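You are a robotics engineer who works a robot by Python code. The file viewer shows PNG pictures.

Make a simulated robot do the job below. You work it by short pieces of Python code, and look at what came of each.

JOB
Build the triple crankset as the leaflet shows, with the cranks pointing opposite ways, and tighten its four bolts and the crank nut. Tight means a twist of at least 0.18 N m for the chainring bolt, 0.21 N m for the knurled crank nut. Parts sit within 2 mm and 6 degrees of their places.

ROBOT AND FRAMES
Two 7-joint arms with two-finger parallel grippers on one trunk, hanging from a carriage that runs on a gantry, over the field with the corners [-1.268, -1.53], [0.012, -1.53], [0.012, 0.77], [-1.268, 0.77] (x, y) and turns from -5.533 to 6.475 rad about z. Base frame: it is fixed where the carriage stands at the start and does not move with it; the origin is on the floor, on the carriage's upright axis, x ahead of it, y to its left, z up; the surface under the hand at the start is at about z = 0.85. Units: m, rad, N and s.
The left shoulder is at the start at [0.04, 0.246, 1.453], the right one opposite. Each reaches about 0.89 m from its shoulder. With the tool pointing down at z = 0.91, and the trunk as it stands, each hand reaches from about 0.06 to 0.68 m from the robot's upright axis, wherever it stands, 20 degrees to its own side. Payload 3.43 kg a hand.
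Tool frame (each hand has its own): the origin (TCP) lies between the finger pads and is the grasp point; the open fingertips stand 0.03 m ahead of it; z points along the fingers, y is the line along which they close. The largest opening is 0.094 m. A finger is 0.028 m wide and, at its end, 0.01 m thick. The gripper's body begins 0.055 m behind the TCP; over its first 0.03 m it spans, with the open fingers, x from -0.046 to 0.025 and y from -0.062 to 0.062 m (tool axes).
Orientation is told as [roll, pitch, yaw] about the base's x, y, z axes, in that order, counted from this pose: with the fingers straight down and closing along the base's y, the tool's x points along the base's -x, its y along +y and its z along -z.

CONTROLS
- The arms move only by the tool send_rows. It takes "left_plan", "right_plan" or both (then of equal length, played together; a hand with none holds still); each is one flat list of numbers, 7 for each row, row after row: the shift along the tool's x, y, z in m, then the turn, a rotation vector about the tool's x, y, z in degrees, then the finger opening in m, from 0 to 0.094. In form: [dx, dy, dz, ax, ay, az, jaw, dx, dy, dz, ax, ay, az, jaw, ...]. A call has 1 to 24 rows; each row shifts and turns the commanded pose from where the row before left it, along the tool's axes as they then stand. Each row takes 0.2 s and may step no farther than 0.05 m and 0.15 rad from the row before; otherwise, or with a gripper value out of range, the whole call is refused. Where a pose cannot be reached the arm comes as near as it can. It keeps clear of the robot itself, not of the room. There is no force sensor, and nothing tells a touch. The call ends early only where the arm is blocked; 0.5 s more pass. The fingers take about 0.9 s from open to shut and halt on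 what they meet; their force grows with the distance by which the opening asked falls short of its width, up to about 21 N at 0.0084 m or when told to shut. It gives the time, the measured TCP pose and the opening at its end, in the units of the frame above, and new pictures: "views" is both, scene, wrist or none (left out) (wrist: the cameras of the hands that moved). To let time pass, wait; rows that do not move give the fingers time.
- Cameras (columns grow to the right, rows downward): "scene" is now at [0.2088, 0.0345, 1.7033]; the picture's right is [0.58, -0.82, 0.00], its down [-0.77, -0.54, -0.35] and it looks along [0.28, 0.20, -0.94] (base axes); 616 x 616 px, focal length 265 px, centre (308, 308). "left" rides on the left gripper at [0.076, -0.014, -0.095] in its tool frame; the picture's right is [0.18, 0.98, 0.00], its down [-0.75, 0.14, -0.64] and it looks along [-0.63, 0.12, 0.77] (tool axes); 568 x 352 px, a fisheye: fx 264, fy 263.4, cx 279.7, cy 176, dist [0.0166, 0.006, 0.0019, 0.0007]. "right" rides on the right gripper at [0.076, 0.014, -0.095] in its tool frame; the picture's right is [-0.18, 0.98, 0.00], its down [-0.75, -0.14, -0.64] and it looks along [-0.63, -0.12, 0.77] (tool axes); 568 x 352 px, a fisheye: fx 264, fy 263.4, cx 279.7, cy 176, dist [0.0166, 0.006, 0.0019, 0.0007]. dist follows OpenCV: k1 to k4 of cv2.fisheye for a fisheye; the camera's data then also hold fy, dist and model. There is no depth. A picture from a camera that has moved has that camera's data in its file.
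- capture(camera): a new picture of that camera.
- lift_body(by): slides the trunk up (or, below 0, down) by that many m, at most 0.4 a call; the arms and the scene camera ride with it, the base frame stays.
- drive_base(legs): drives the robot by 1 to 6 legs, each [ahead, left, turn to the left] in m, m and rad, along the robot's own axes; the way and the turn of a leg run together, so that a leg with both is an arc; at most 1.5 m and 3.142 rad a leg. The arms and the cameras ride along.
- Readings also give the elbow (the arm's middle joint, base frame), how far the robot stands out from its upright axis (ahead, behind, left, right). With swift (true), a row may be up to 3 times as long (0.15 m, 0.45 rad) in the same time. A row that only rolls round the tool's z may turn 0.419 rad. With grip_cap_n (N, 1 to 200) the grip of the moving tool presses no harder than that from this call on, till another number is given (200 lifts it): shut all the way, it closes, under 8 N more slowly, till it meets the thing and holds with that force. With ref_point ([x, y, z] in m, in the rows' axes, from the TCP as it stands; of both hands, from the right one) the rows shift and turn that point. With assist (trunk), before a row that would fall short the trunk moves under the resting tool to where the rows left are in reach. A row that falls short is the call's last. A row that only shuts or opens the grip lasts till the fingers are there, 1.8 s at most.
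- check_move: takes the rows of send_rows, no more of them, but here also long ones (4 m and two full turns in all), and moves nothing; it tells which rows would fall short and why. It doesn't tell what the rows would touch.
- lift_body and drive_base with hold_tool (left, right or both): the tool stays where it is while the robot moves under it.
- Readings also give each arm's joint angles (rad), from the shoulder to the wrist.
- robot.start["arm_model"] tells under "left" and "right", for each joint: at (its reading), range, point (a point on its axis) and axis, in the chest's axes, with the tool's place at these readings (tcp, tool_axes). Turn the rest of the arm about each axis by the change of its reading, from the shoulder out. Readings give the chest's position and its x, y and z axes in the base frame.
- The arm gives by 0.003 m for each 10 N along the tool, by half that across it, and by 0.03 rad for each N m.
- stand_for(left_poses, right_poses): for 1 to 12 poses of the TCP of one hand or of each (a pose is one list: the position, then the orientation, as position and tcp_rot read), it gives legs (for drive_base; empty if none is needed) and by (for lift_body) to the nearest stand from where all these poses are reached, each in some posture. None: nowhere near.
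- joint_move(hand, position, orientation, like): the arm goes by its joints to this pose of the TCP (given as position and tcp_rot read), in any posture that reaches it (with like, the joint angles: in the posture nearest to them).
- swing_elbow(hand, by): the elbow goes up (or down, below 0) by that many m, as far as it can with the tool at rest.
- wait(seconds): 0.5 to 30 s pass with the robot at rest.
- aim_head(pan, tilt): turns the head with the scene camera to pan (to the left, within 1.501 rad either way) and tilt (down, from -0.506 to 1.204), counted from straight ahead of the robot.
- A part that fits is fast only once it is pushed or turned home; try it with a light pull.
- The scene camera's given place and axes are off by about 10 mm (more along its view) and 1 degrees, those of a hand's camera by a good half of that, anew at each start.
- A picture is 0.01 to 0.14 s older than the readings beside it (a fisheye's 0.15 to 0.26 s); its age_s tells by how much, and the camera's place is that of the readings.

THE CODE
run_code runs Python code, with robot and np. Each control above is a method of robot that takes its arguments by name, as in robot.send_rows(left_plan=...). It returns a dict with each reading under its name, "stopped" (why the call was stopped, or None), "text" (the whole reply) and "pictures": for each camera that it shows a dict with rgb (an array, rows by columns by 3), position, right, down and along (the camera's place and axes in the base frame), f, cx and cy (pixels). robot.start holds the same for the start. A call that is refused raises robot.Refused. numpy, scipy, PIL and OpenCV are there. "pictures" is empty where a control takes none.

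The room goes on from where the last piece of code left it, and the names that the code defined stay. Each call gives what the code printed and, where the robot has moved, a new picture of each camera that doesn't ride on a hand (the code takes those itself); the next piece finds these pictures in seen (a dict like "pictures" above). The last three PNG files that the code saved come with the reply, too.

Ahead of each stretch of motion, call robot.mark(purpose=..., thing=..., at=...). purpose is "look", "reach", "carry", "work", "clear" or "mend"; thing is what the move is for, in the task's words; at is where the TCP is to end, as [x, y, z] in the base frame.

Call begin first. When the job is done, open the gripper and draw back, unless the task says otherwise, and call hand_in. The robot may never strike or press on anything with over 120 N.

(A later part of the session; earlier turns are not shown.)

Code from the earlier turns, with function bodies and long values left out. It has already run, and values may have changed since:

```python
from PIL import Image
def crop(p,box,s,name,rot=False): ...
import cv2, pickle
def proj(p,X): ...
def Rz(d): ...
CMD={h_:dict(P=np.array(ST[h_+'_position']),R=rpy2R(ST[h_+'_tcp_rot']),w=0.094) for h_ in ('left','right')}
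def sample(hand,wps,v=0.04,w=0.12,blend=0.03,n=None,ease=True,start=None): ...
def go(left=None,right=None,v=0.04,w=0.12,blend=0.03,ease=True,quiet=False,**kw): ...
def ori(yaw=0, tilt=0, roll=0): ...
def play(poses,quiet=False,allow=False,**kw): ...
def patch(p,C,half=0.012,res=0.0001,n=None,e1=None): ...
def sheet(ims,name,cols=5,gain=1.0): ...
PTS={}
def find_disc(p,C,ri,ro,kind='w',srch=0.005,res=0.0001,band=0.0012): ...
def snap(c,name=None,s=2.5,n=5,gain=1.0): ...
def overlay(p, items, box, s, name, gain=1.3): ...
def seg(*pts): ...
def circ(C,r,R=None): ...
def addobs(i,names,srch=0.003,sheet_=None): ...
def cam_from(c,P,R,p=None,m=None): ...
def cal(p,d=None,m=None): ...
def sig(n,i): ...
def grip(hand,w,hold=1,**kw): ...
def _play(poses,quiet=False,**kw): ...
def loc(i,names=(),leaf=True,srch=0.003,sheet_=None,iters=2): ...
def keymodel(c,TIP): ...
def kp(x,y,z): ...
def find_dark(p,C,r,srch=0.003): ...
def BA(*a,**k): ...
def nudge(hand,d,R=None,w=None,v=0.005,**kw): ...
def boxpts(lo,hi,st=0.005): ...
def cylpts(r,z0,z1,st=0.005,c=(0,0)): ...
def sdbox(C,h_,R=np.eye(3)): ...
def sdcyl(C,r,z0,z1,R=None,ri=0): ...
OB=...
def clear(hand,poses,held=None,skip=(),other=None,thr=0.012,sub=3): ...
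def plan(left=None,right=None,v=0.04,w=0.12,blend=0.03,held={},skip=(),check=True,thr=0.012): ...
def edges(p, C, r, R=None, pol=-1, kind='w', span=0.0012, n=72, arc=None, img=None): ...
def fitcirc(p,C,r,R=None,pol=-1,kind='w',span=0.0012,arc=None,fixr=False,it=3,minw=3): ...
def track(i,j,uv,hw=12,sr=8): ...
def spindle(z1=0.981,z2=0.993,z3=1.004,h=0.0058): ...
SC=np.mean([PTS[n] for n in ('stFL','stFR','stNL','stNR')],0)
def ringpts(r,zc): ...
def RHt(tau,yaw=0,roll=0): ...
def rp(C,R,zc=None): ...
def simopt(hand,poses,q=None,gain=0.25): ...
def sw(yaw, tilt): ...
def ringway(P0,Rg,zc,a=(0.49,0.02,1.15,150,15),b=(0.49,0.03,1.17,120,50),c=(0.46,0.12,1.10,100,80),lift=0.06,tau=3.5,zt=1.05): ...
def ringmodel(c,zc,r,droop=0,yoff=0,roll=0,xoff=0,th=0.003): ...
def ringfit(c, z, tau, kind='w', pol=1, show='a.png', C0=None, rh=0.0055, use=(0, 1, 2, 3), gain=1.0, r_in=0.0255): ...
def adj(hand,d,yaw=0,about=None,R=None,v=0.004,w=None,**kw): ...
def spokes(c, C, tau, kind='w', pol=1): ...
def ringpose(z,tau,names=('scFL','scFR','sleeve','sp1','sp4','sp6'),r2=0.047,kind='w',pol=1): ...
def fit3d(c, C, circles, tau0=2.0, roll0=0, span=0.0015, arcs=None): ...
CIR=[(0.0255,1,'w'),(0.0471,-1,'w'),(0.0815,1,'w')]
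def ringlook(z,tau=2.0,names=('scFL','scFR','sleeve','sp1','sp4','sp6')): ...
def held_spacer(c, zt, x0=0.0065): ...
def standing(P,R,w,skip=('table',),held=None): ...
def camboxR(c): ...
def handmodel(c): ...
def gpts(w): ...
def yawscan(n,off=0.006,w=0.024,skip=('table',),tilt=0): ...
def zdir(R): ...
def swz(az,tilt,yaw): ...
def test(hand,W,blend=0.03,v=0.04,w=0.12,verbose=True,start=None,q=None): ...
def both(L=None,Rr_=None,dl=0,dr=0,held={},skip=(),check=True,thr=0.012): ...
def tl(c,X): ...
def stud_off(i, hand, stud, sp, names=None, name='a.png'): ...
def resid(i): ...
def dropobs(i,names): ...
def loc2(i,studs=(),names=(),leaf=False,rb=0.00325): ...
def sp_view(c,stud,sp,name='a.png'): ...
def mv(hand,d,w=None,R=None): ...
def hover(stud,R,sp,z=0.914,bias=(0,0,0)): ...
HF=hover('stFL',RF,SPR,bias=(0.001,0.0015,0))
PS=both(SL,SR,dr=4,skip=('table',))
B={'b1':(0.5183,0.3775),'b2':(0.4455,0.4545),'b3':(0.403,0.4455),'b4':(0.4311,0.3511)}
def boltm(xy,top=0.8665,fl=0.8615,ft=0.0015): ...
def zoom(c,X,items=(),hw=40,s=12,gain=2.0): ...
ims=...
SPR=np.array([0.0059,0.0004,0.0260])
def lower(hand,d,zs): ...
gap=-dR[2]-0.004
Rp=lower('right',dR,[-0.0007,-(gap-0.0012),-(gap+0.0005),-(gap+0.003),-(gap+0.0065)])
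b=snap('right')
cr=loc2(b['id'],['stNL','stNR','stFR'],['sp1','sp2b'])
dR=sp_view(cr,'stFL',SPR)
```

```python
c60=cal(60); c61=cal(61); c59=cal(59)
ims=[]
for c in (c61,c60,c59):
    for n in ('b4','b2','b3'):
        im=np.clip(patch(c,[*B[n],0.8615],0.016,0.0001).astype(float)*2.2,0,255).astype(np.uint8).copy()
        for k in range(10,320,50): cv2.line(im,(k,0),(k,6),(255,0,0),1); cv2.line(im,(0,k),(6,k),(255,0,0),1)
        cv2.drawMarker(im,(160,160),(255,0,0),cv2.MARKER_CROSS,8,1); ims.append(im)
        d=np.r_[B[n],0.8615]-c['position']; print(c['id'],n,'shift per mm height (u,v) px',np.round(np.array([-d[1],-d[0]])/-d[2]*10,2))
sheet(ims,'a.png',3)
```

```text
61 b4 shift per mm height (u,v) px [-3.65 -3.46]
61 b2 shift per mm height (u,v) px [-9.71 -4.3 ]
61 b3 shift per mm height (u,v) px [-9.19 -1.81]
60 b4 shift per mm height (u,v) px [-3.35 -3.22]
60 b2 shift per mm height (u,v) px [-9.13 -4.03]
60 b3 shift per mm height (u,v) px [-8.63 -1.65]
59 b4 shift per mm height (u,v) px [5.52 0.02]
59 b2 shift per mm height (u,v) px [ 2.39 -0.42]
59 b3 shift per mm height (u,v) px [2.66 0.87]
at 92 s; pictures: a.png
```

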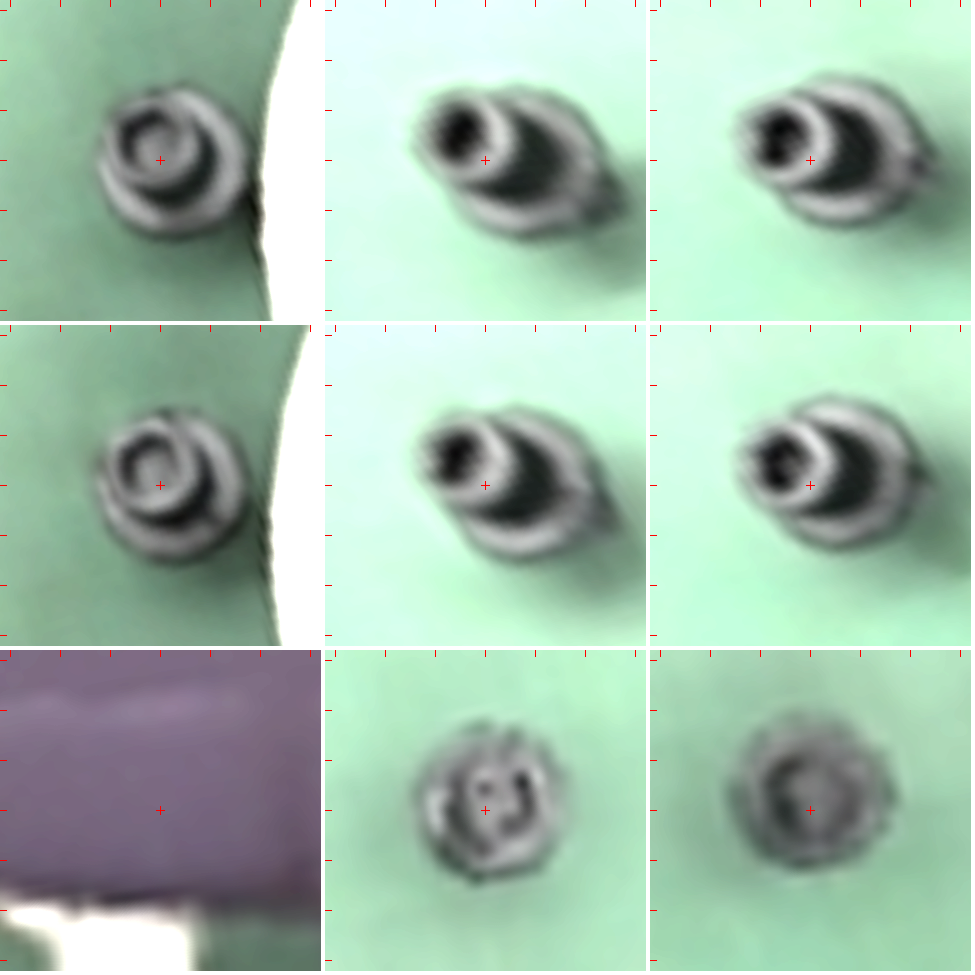

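```python
print(CIR)
B.update(b2=(0.4466,0.4534),b3=(0.4047,0.4449),b4=(0.4318,0.3507))
for n in B: OB[n]=sdcyl(np.r_[B[n],0],0.0075,0.85,0.865)
def sdring1(X):
    Y=X[:,:2]-SC[:2]; rr=np.hypot(*Y.T); dz=np.abs(X[:,2]-0.8905)-0.0015
    hubd=np.maximum(rr-CIR_IN,0.0255-rr); rim=np.maximum(rr-0.0995,CIR_OUT-rr)
    U=Y@Rz(45)[:2,:2]; sp=np.maximum(np.abs(U).min(1)-0.0065,np.maximum(rr-0.09,0.03-rr)); d=np.minimum(np.minimum(hubd,rim),sp)
    q=np.c_[d,dz]; return np.linalg.norm(np.maximum(q,0),axis=1)+np.minimum(q.max(1),0)
CIR_IN,CIR_OUT=CIR[1][0],CIR[2][0]; OB['ring1']=sdring1
def release(hand,dxy,dz,wopen=0.022):
    c=CMD[hand]; P=c['P']+[dxy[0],dxy[1],-dz]
    return [(c['P']+[dxy[0],dxy[1],-dz*0.55],c['R'],c['w']),(P,c['R'],c['w']),(P,c['R'],wopen),(P+[0,0,0.006],c['R'],wopen)]
def cont(S): return dict(P=S[-1][0],R=S[-1][1],w=S[-1][2])
def sphover(n,R,h=0.022,off=0.006,bias=(0.0015,0.002,0)): return np.r_[PTS[n][:2],0.8503+h]-R@[off,0,0.03]-np.array(bias)
rel=release('right',(0,0.0003),0.0075); cR=CMD['right']
R4=ori(68); H4=sphover('sp4',R4)
SR=rel+sample('right',[(rel[-1][0]+[0,0,0.10],cR['R']),(rel[-1][0]+[-0.02,-0.02,0.15],ori(28)),((H4[0]+0.02,H4[1]+0.015,1.06),ori(62),0.024),(H4+[0,0,0.06],R4),(H4,R4)],0.04,0.12,0.04,start=cont(rel))
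RB=ori(-102.3); HB=np.r_[B['b4'],0.902]-RB@[0.005,0,0.03]-np.array([0.001,-0.0015,0])
SL=sample('left',[(HB+[0.003,0.02,0.12],RB,0.017),(HB+[0,0,0.07],RB),(HB,RB)],0.035,0.12,0.04)
print(len(SL),len(SR)); PS=both(SL,SR,dl=len(SR)-len(SL),skip=('table',)); print(np.round(simopt('right',SR)[-1],2))
print(standing(HB+[0.001,-0.0015,-0.042],RB,0.017,('table','b4')))
```

```text
[(0.0255, 1, 'w'), (0.0471, -1, 'w'), (0.0815, 1, 'w')]
8 18
left 18 rows; near: {'spindle': (0.0101, 'motor', 18), 'ring1': (0.01, 'tip', 18)}
right 18 rows; near: {'spindle': (0.0043, 'housing', 4), 'hub': (0.0074, 'tip', 1), 'stFL': (-0.0018, 'tip', 1), 'spider45': (0.0026, 'tip', 2), 'thread': (0.0032, 'cam', 3), 'ring1': (0.0006, 'tip', 2), 'spider135': (0.0106, 'tip', 3), 'nut': (0.0111, 'tip', 18), 'peg7': (0.0101, 'tip', 18)}
every row is in reach
[ 1.4   0.43 -2.1   2.01 -1.07 -0.39  1.91]
(np.float64(-7.5199288233750855e-06), 'ring1', np.str_('finger'))
at 92 s; pictures: scene
```

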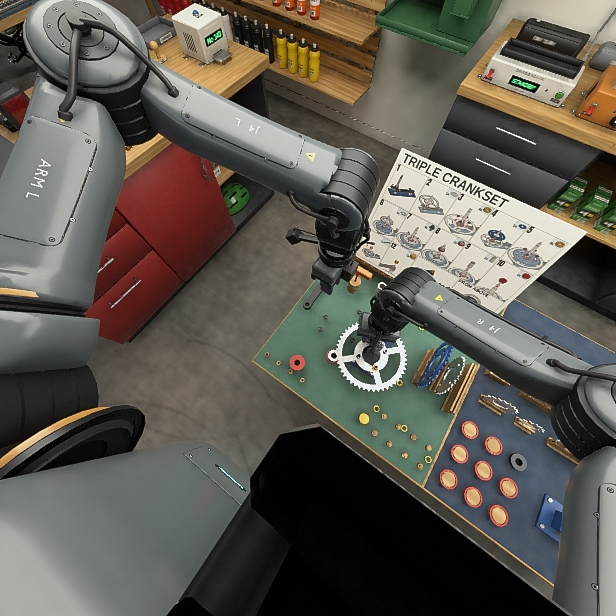

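```python
rel=release('right',(0,0.0003),0.0065)
SR=rel+sample('right',[(rel[-1][0]+[0,0,0.10],cR['R']),(rel[-1][0]+[-0.02,-0.02,0.15],ori(28)),((H4[0]+0.02,H4[1]+0.015,1.06),ori(62),0.024),(H4+[0,0,0.06],R4),(H4,R4)],0.04,0.12,0.04,start=cont(rel))
HB=np.r_[B['b4'],0.900]-RB@[0.006,0,0.03]-np.array([0.001,-0.0015,0])
SL=sample('left',[(HB+[0.003,0.02,0.12],RB,0.015),(HB+[0,0,0.07],RB),(HB,RB)],0.035,0.12,0.04)
PS=both(SL,SR,dl=len(SR)-len(SL),skip=('table',),check=False)
robot.mark(purpose='reach',thing='next spacer (right hand lets go first); chainring bolt under the large ring (left hand)',at=[float(x) for x in H4])
r=play(PS)
a=snap('left','l.png'); b=snap('right','r.png')
```

```text
left 18 rows; near: {'spindle': (0.0091, 'motor', 18), 'spider45': (0.0111, 'tip', 18), 'ring1': (0.0082, 'tip', 18)}
right 18 rows; near: {'spindle': (0.0043, 'housing', 4), 'hub': (0.0074, 'tip', 1), 'stFL': (-0.0018, 'tip', 1), 'spider45': (0.0036, 'tip', 2), 'thread': (0.0042, 'cam', 3), 'ring1': (0.0016, 'tip', 2), 'spider135': (0.0109, 'tip', 3), 'nut': (0.0111, 'tip', 18), 'peg7': (0.0101, 'tip', 18)}
left t 96.7 P [0.4298, 0.3459, 0.9305] w 0.016 err mm [ 0.3 -0.4  0.5] deg [0.33 0.16 0.37] q [1.552, 0.138, -2.136, 1.59, -1.009, -0.028, 1.239] cz 1.3755
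right t 96.7 P [0.3101, 0.1981, 0.9024] w 0.0239 err mm [0.5 0.1 0.1] deg [-0.18  0.01  0.07] q [1.48, 0.372, -2.224, 2.012, -0.967, -0.356, 1.944] cz 1.3755
shot 62 left
shot 63 right
at 97 s; pictures: scene, l.png, r.png
```

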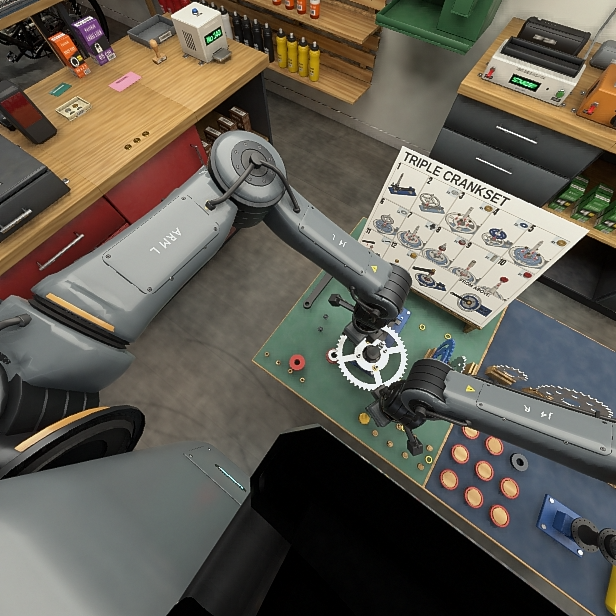

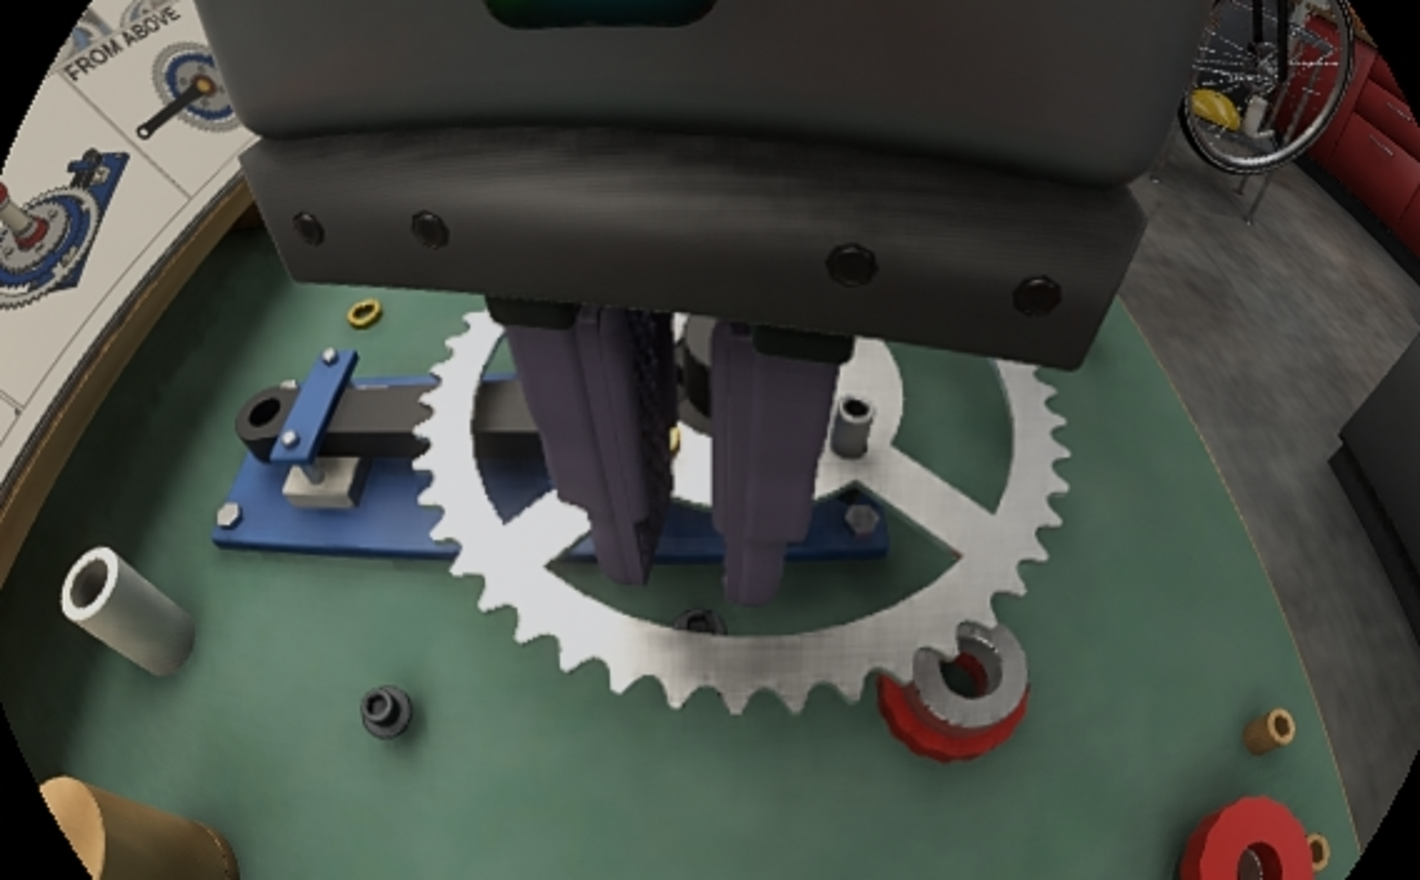

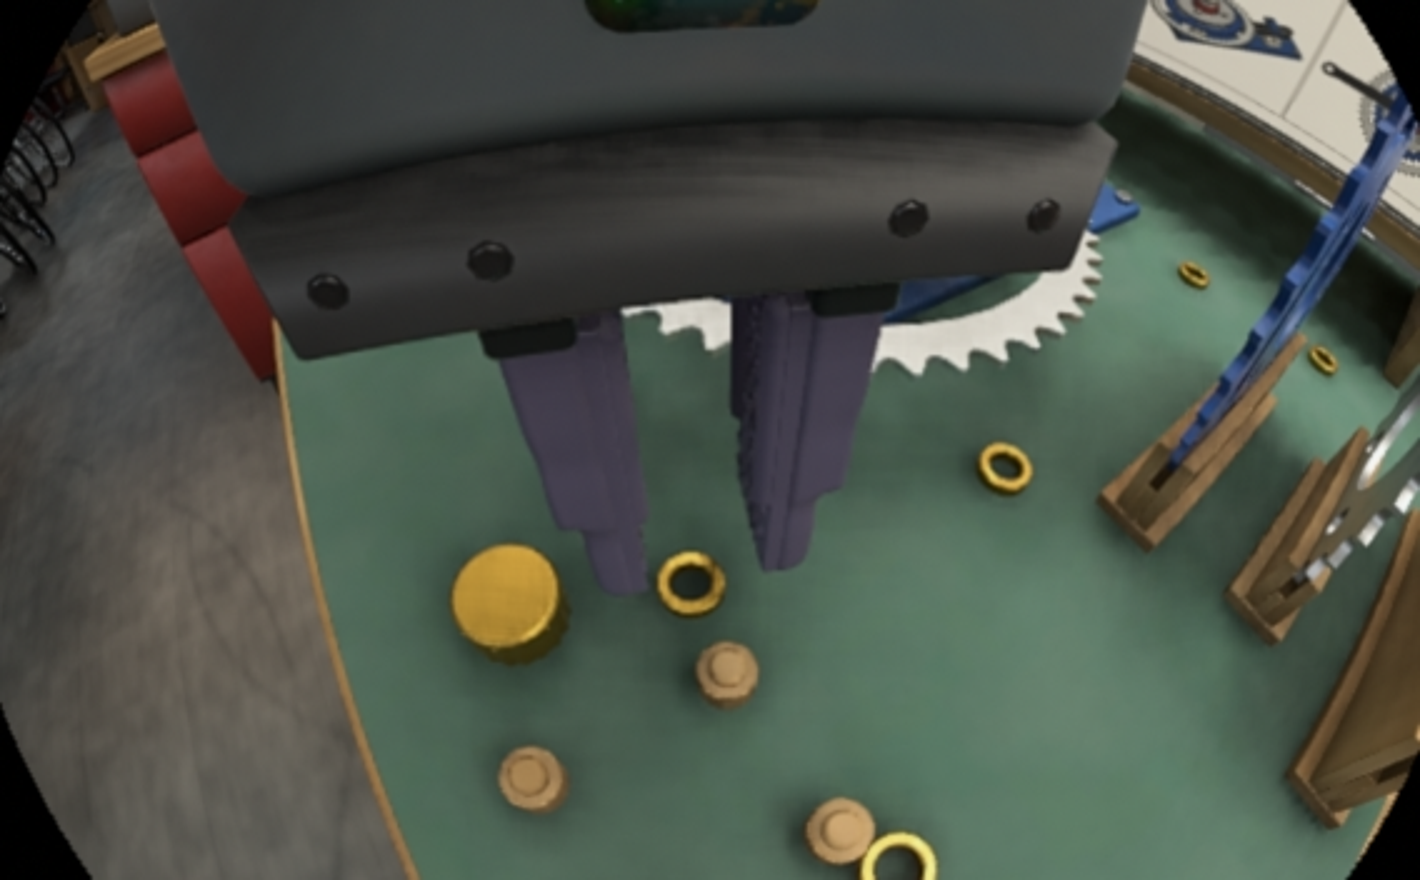

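```python
cl=loc2(62,['stNL'],['scFL','scNL','sleeve','sp2b'],leaf=True)
cr=loc2(63,[],['sp4','sp3','sp2b','sp1'],leaf=False)
f=find_disc(cr,PTS['sp4'],0.0056,0.0084,'brass',0.006); print('sp4 tool',tl(cr,f[0])*1000, cr['P'])
def boltm(xy,z0=0.85):
    return [(circ([*xy,z0+0.015],0.0046),(255,255,0)),(circ([*xy,z0+0.009],0.0073),(255,0,0)),(circ([*xy,z0],0.003),(0,255,255))]
print('b4 tool',tl(cl,[*B['b4'],0.865])*1000, cl['P'])
ringit=[(circ(np.r_[SC[:2],0.892],r_),(0,255,0)) for r_ in (0.0471,0.0815)]
sheet([zoom(cl,[*B[n],0.861],boltm(B[n])+ringit,50,9) for n in ('b4','b1')]+[zoom(cl,[*B[n],0.861],[],50,9) for n in ('b4','b1')],'a.png',2)
fn=find_disc(cr,[0.2665,0.2125,0.864],0,0.014,'brass',0.006); print('nut',fn, fitcirc(cr,fn[0],0.014,None,-1,'brass',0.0015))
```

```text
loc 62 10 rms 0.21 max 0.55 scNL d [ 0.7 -0.5 -0.1 -0.   0.3 -0.5] true-cmd [ 1.1 -1.3  0.8] [5.9 2.9 6.4]
{'stNL': [0.11, 0.11], 'scNL': [-0.12, -0.54], 'scFL': [0.05, 0.13], 'sleeve': [-0.04, 0.02], 'sp2b': [-0.27, 0.13]}
loc 63 4 rms 0.77 max 1.49 sp4 d [ 1.5 -0.7  0.2 -0.3 -1.4  0.9] true-cmd [ 2.4 -0.2  0.2] [-2.5 -1.9  2.4]
{'sp1': [-0.0, 0.3], 'sp3': [0.09, -0.19], 'sp4': [-1.49, 0.02], 'sp2b': [-0.04, 0.1]}
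sp4 tool [ 4.0333  2.6978 48.3482] [0.312  0.1978 0.9025]
b4 tool [ 5.4307  0.2135 65.8334] [0.4307 0.345  0.9308]
nut (array([0.2658, 0.2102, 0.864 ]), array([365.6805, 113.9833]), np.float64(128.93186380201325)) (array([0.2657, 0.2102, 0.864 ]), np.float64(0.013461043534628863), 0.00014818015146300667)
at 97 s; pictures: a.png
```

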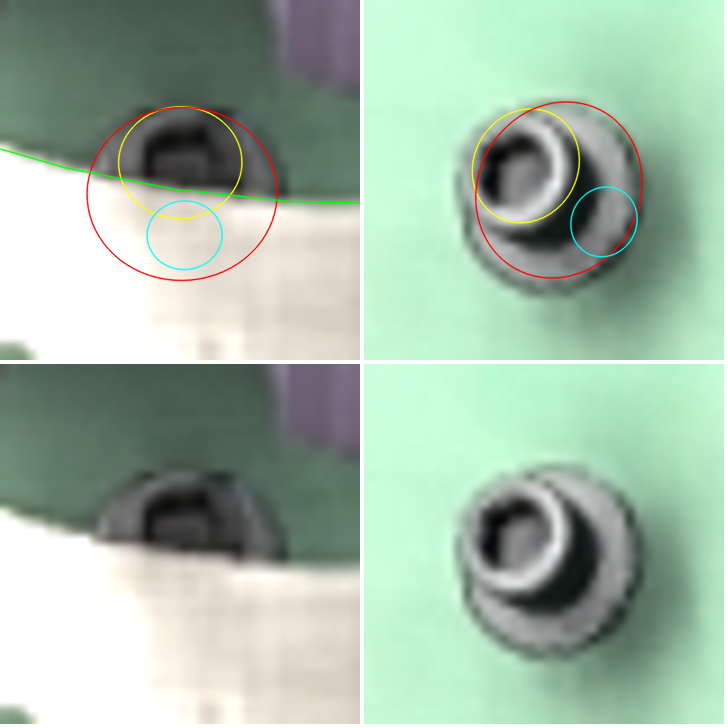

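```python
dR=cr['R']@(tl(cr,f[0])-[0.006,0,0.0262]); dL=cl['R']@(tl(cl,[*B['b4'],0.865])-[0.006,-0.0002,0.0255]); print(dR,dL)
robot.mark(purpose='reach',thing='chainring bolt (left hand) and spacer (right hand)',at=[float(x) for x in CMD['left']['P']+dL])
r=go(left=mv('left',dL),right=mv('right',dR),v=0.012)
a=snap('left','l.png'); b=snap('right','r.png')
cl=loc2(a['id'],[],['scFL','scNL','sleeve'],leaf=True); print('b4 tool',tl(cl,[*B['b4'],0.865])*1000, cl['P'])
cr=loc2(b['id'],[],['sp3','sp2b','sp1']); f=find_disc(cr,PTS['sp4'],0.0056,0.0084,'brass',0.006); print('sp4 tool',tl(cr,f[0])*1000, cr['P'])
```

```text
[-0.0017  0.0028 -0.0222] [ 0.0002 -0.0004 -0.0403]
left t 98.3 P [0.4317, 0.347, 0.8929] w 0.0154 err mm [2.  1.1 3.2] deg [-0.07 -0.34  0.31] q [1.47, 0.113, -2.171, 1.499, -0.951, -0.065, 1.185] cz 1.3793
right t 98.3 P [0.308, 0.2019, 0.8805] w 0.0239 err mm [0.1 1.1 0.4] deg [-0.07 -0.03  0.07] q [1.382, 0.379, -2.183, 1.95, -0.981, -0.403, 1.89] cz 1.3793
shot 64 left
shot 65 right
loc 64 4 rms 0.49 max 0.66 scNL d [ 0.5 -0.6 -0.5  0.6  1.5  0.7] true-cmd [ 2.3 -0.4  2.7] [-1.2 -4.   5.6]
{'scNL': [0.41, 0.52], 'scFL': [-0.25, 0.3], 'sleeve': [0.25, -0.26]}
b4 tool [ 5.0531 -1.3636 27.3717] [0.432  0.3455 0.8924]
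loc 65 3 rms 0.30 max 0.41 sp1 d [ 0.2 -0.8 -0.1 -0.2 -0.4  0. ] true-cmd [0.3 1.  1.3] [-2.  -1.5  1.3]
{'sp1': [0.21, 0.35], 'sp3': [-0.11, -0.22], 'sp2b': [-0.19, -0.09]}
sp4 tool [ 6.6316 -1.99   27.3755] [0.3081 0.2018 0.8815]
at 98 s; pictures: scene, l.png, r.png
```

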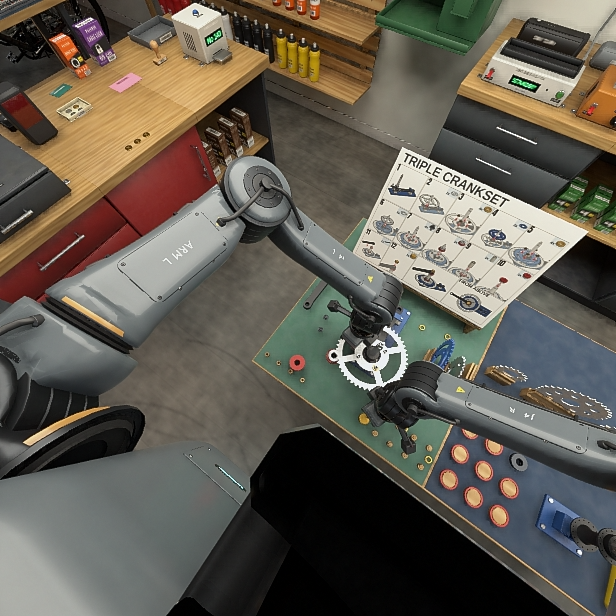

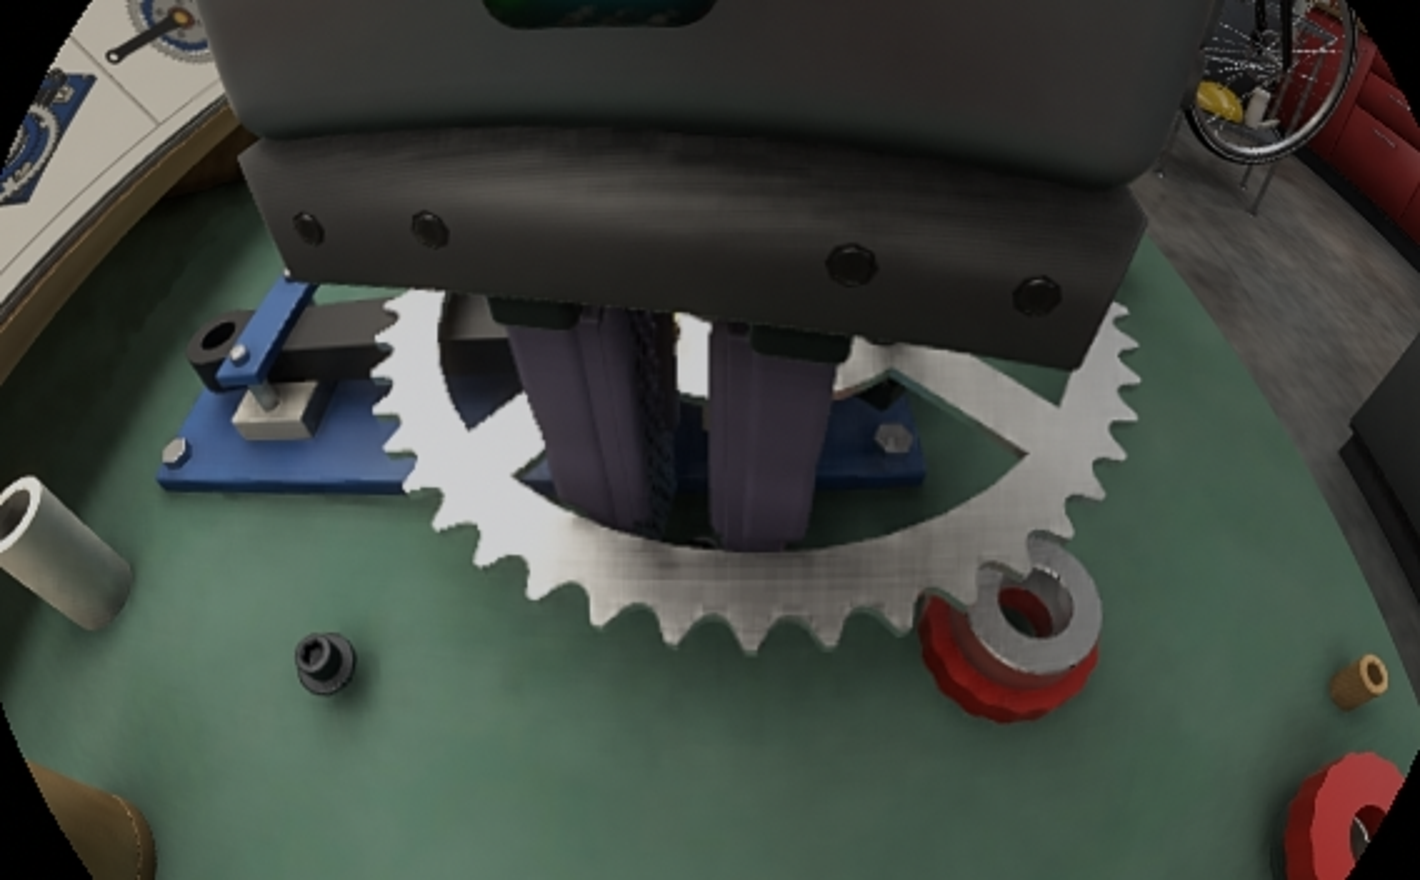

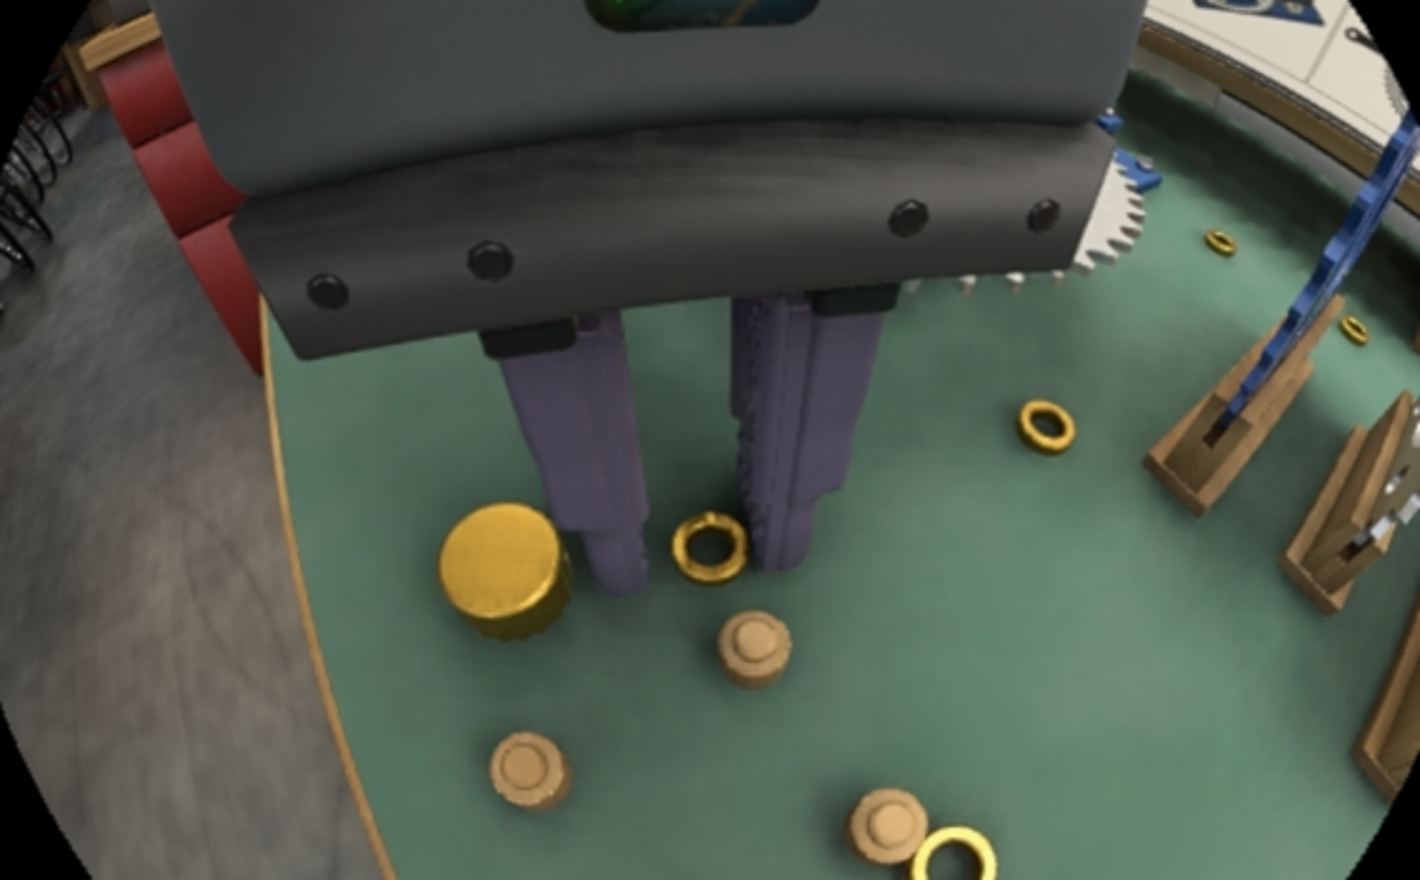

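```python
ringit=[(circ(np.r_[SC[:2],0.892],r_),(0,255,0)) for r_ in (0.0471,0.0815,0.0995)]
st_=[]
for sg in (1,-1):
    y0=sg*cl['w']/2
    st_.append((cl['P']+seg([0.014,y0,0.003],[0.014,y0+sg*0.0155,0.003],[-0.014,y0+sg*0.0155,0.003],[-0.014,y0,0.003],[0.014,y0,0.003])@cl['R'].T,(255,255,0)))
overlay(cl,ringit+st_+boltm(B['b4']),(350,280,1150,680),4,'a.png',1.3)
c62=cal(62); st_=[]
for sg in (1,-1):
    y0=sg*c62['w']/2
    st_.append((c62['P']+seg([0.014,y0,0.003],[0.014,y0+sg*0.0155,0.003],[-0.014,y0+sg*0.0155,0.003],[-0.014,y0,0.003],[0.014,y0,0.003])@c62['R'].T,(255,255,0)))
overlay(c62,ringit+st_,(350,320,1150,720),4,'b.png',1.3)
```

```text
at 98 s; pictures: a.png, b.png
```

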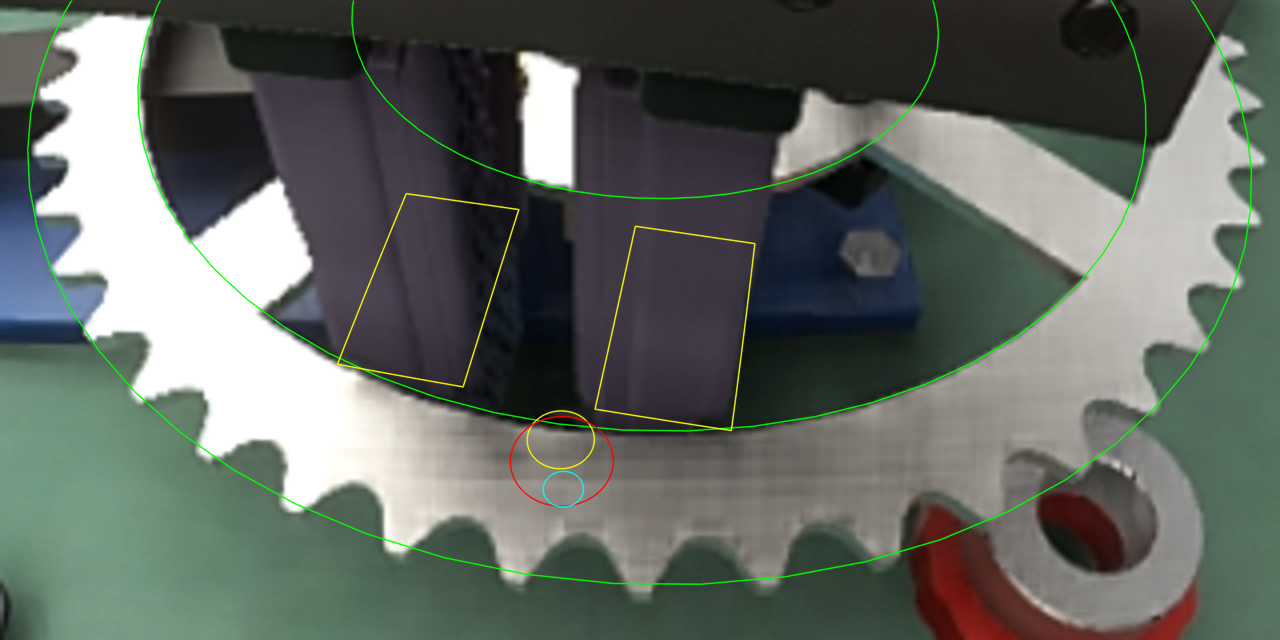

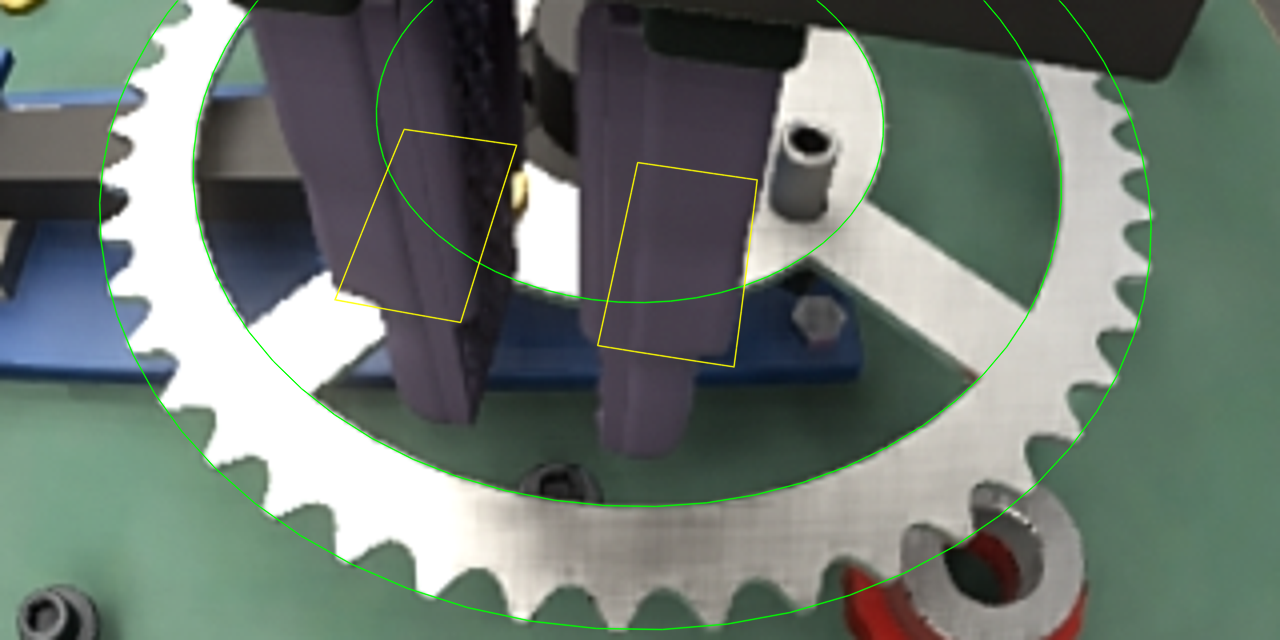

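```python
ims=[]
for c in (c62,cl):
    im=patch(c,np.r_[SC[:2],0.892],0.115,0.00035).copy(); n=im.shape[0]//2
    for r_ in (0.0255,0.0471,0.0815,0.0995): cv2.circle(im,(n*16,n*16),int(r_/0.00035*16),(0,255,0),1,cv2.LINE_AA,4)
    ims.append(im)
sheet(ims,'a.png',2)
s=snap('scene'); crop(s,(310,310,440,410),9,'b.png')
print(cl['position'],c62['position'])
```

```text
shot 66 scene
[0.4289 0.4233 0.9915] [0.4282 0.4221 1.0305]
at 98 s; pictures: a.png, b.png
```

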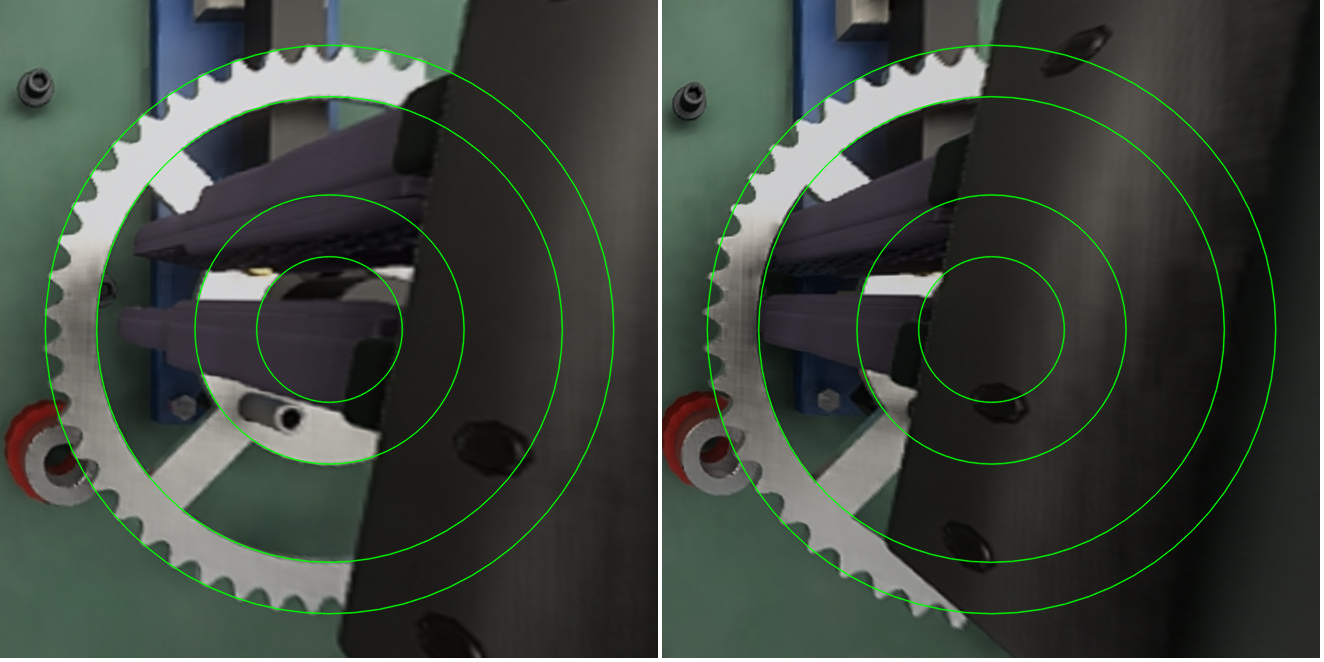

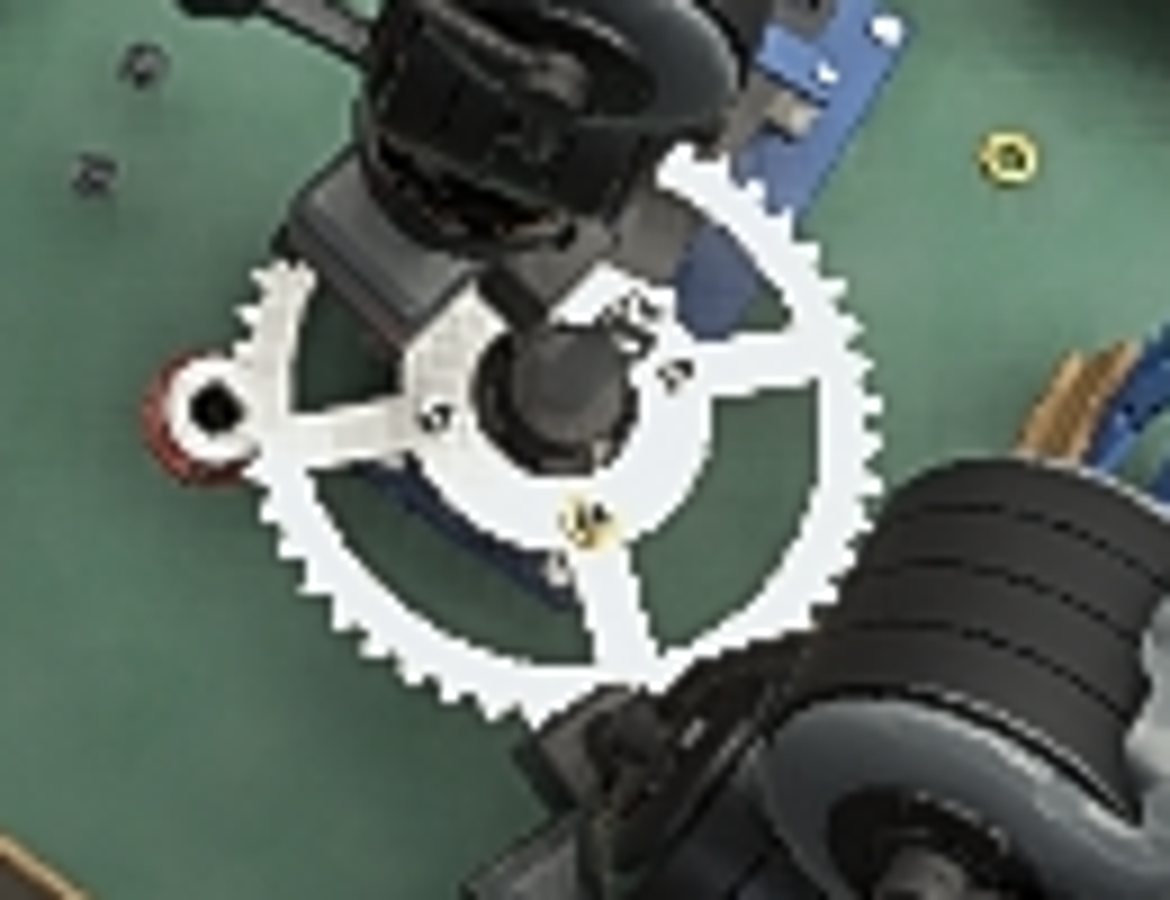

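```python
cL=CMD['left']; cR=CMD['right']
PLn=cL['P']+cl['R']@np.array([-0.0011,-0.0014,0]); PRn=cR['P']+cr['R']@np.array([0.0003,-0.0014,0.001])
Lp=[(PLn,cL['R'],0.015),(PLn,cL['R'],0.015),(PLn,cL['R'],0.0115),(PLn,cL['R'],0.0)]
Rp=[(PRn,cR['R'],0.024),(PRn,cR['R'],0.024),(PRn,cR['R'],0.02),(PRn,cR['R'],0.011)]
robot.mark(purpose='reach',thing='chainring bolt (left hand) and spacer (right hand): grip',at=[float(x) for x in PLn])
r=play({'left':Lp,'right':Rp})
a=snap('left','l.png'); b=snap('right','r.png')
cl=loc2(a['id'],[],['scFL','scNL','sleeve'],leaf=True); print('b4 tool',tl(cl,[*B['b4'],0.865])*1000, cl['P'])
cr=loc2(b['id'],[],['sp3','sp2b','sp1']); print(cr['P']); held_spacer(cr,cr['P'][2]-0.8541,0.006)
def ringplane(c,name='a.png',z=0.892):
    im=patch(c,np.r_[SC[:2],z],0.115,0.00035).copy(); n=im.shape[0]//2
    for r_ in (0.0255,0.0471,0.0815,0.0995): cv2.circle(im,(n*16,n*16),int(r_/0.00035*16),(0,255,0),1,cv2.LINE_AA,4)
    Image.fromarray(im).save(name)
ringplane(cl)
```

```text
left t 100.7 P [0.4321, 0.3448, 0.8932] w 0.0081 err mm [ 4.  -0.3  3.5] deg [-0.26 -0.41  0.2 ] q [1.468, 0.113, -2.169, 1.501, -0.953, -0.066, 1.185] cz 1.3792
right t 100.7 P [0.3083, 0.2009, 0.8791] w 0.0163 err mm [-0.8  0.9 -0. ] deg [-0.13 -0.32  0.07] q [1.381, 0.38, -2.185, 1.951, -0.979, -0.408, 1.887] cz 1.3792
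shot 67 left
shot 68 right
loc 67 4 rms 0.60 max 1.04 scNL d [ 0.2 -0.6 -0.2  0.3  1.   0.4] true-cmd [ 4.5 -1.6  3.4] [-3.2 -5.6  4.2]
{'scNL': [0.62, 0.83], 'scFL': [-0.17, 0.19], 'sleeve': [0.27, -0.35]}
b4 tool [ 6.8373 -2.4601 28.0597] [0.4326 0.3436 0.8931]
loc 68 3 rms 0.23 max 0.34 sp1 d [ 0.4 -0.2  0.5 -0.2 -1.1  0.6] true-cmd [0.1 0.9 1.2] [-2.9 -6.6  1.5]
{'sp1': [0.11, 0.32], 'sp3': [-0.1, -0.12], 'sp2b': [-0.1, 0.06]}
[0.3092 0.2009 0.8803]
disc [ 6.71  0.34 26.23] inner [ 6.67  0.47 26.23] 5.39 outer [ 6.71  0.26 26.23] 8.52
at 101 s; pictures: scene, l.png, r.png, a.png
```

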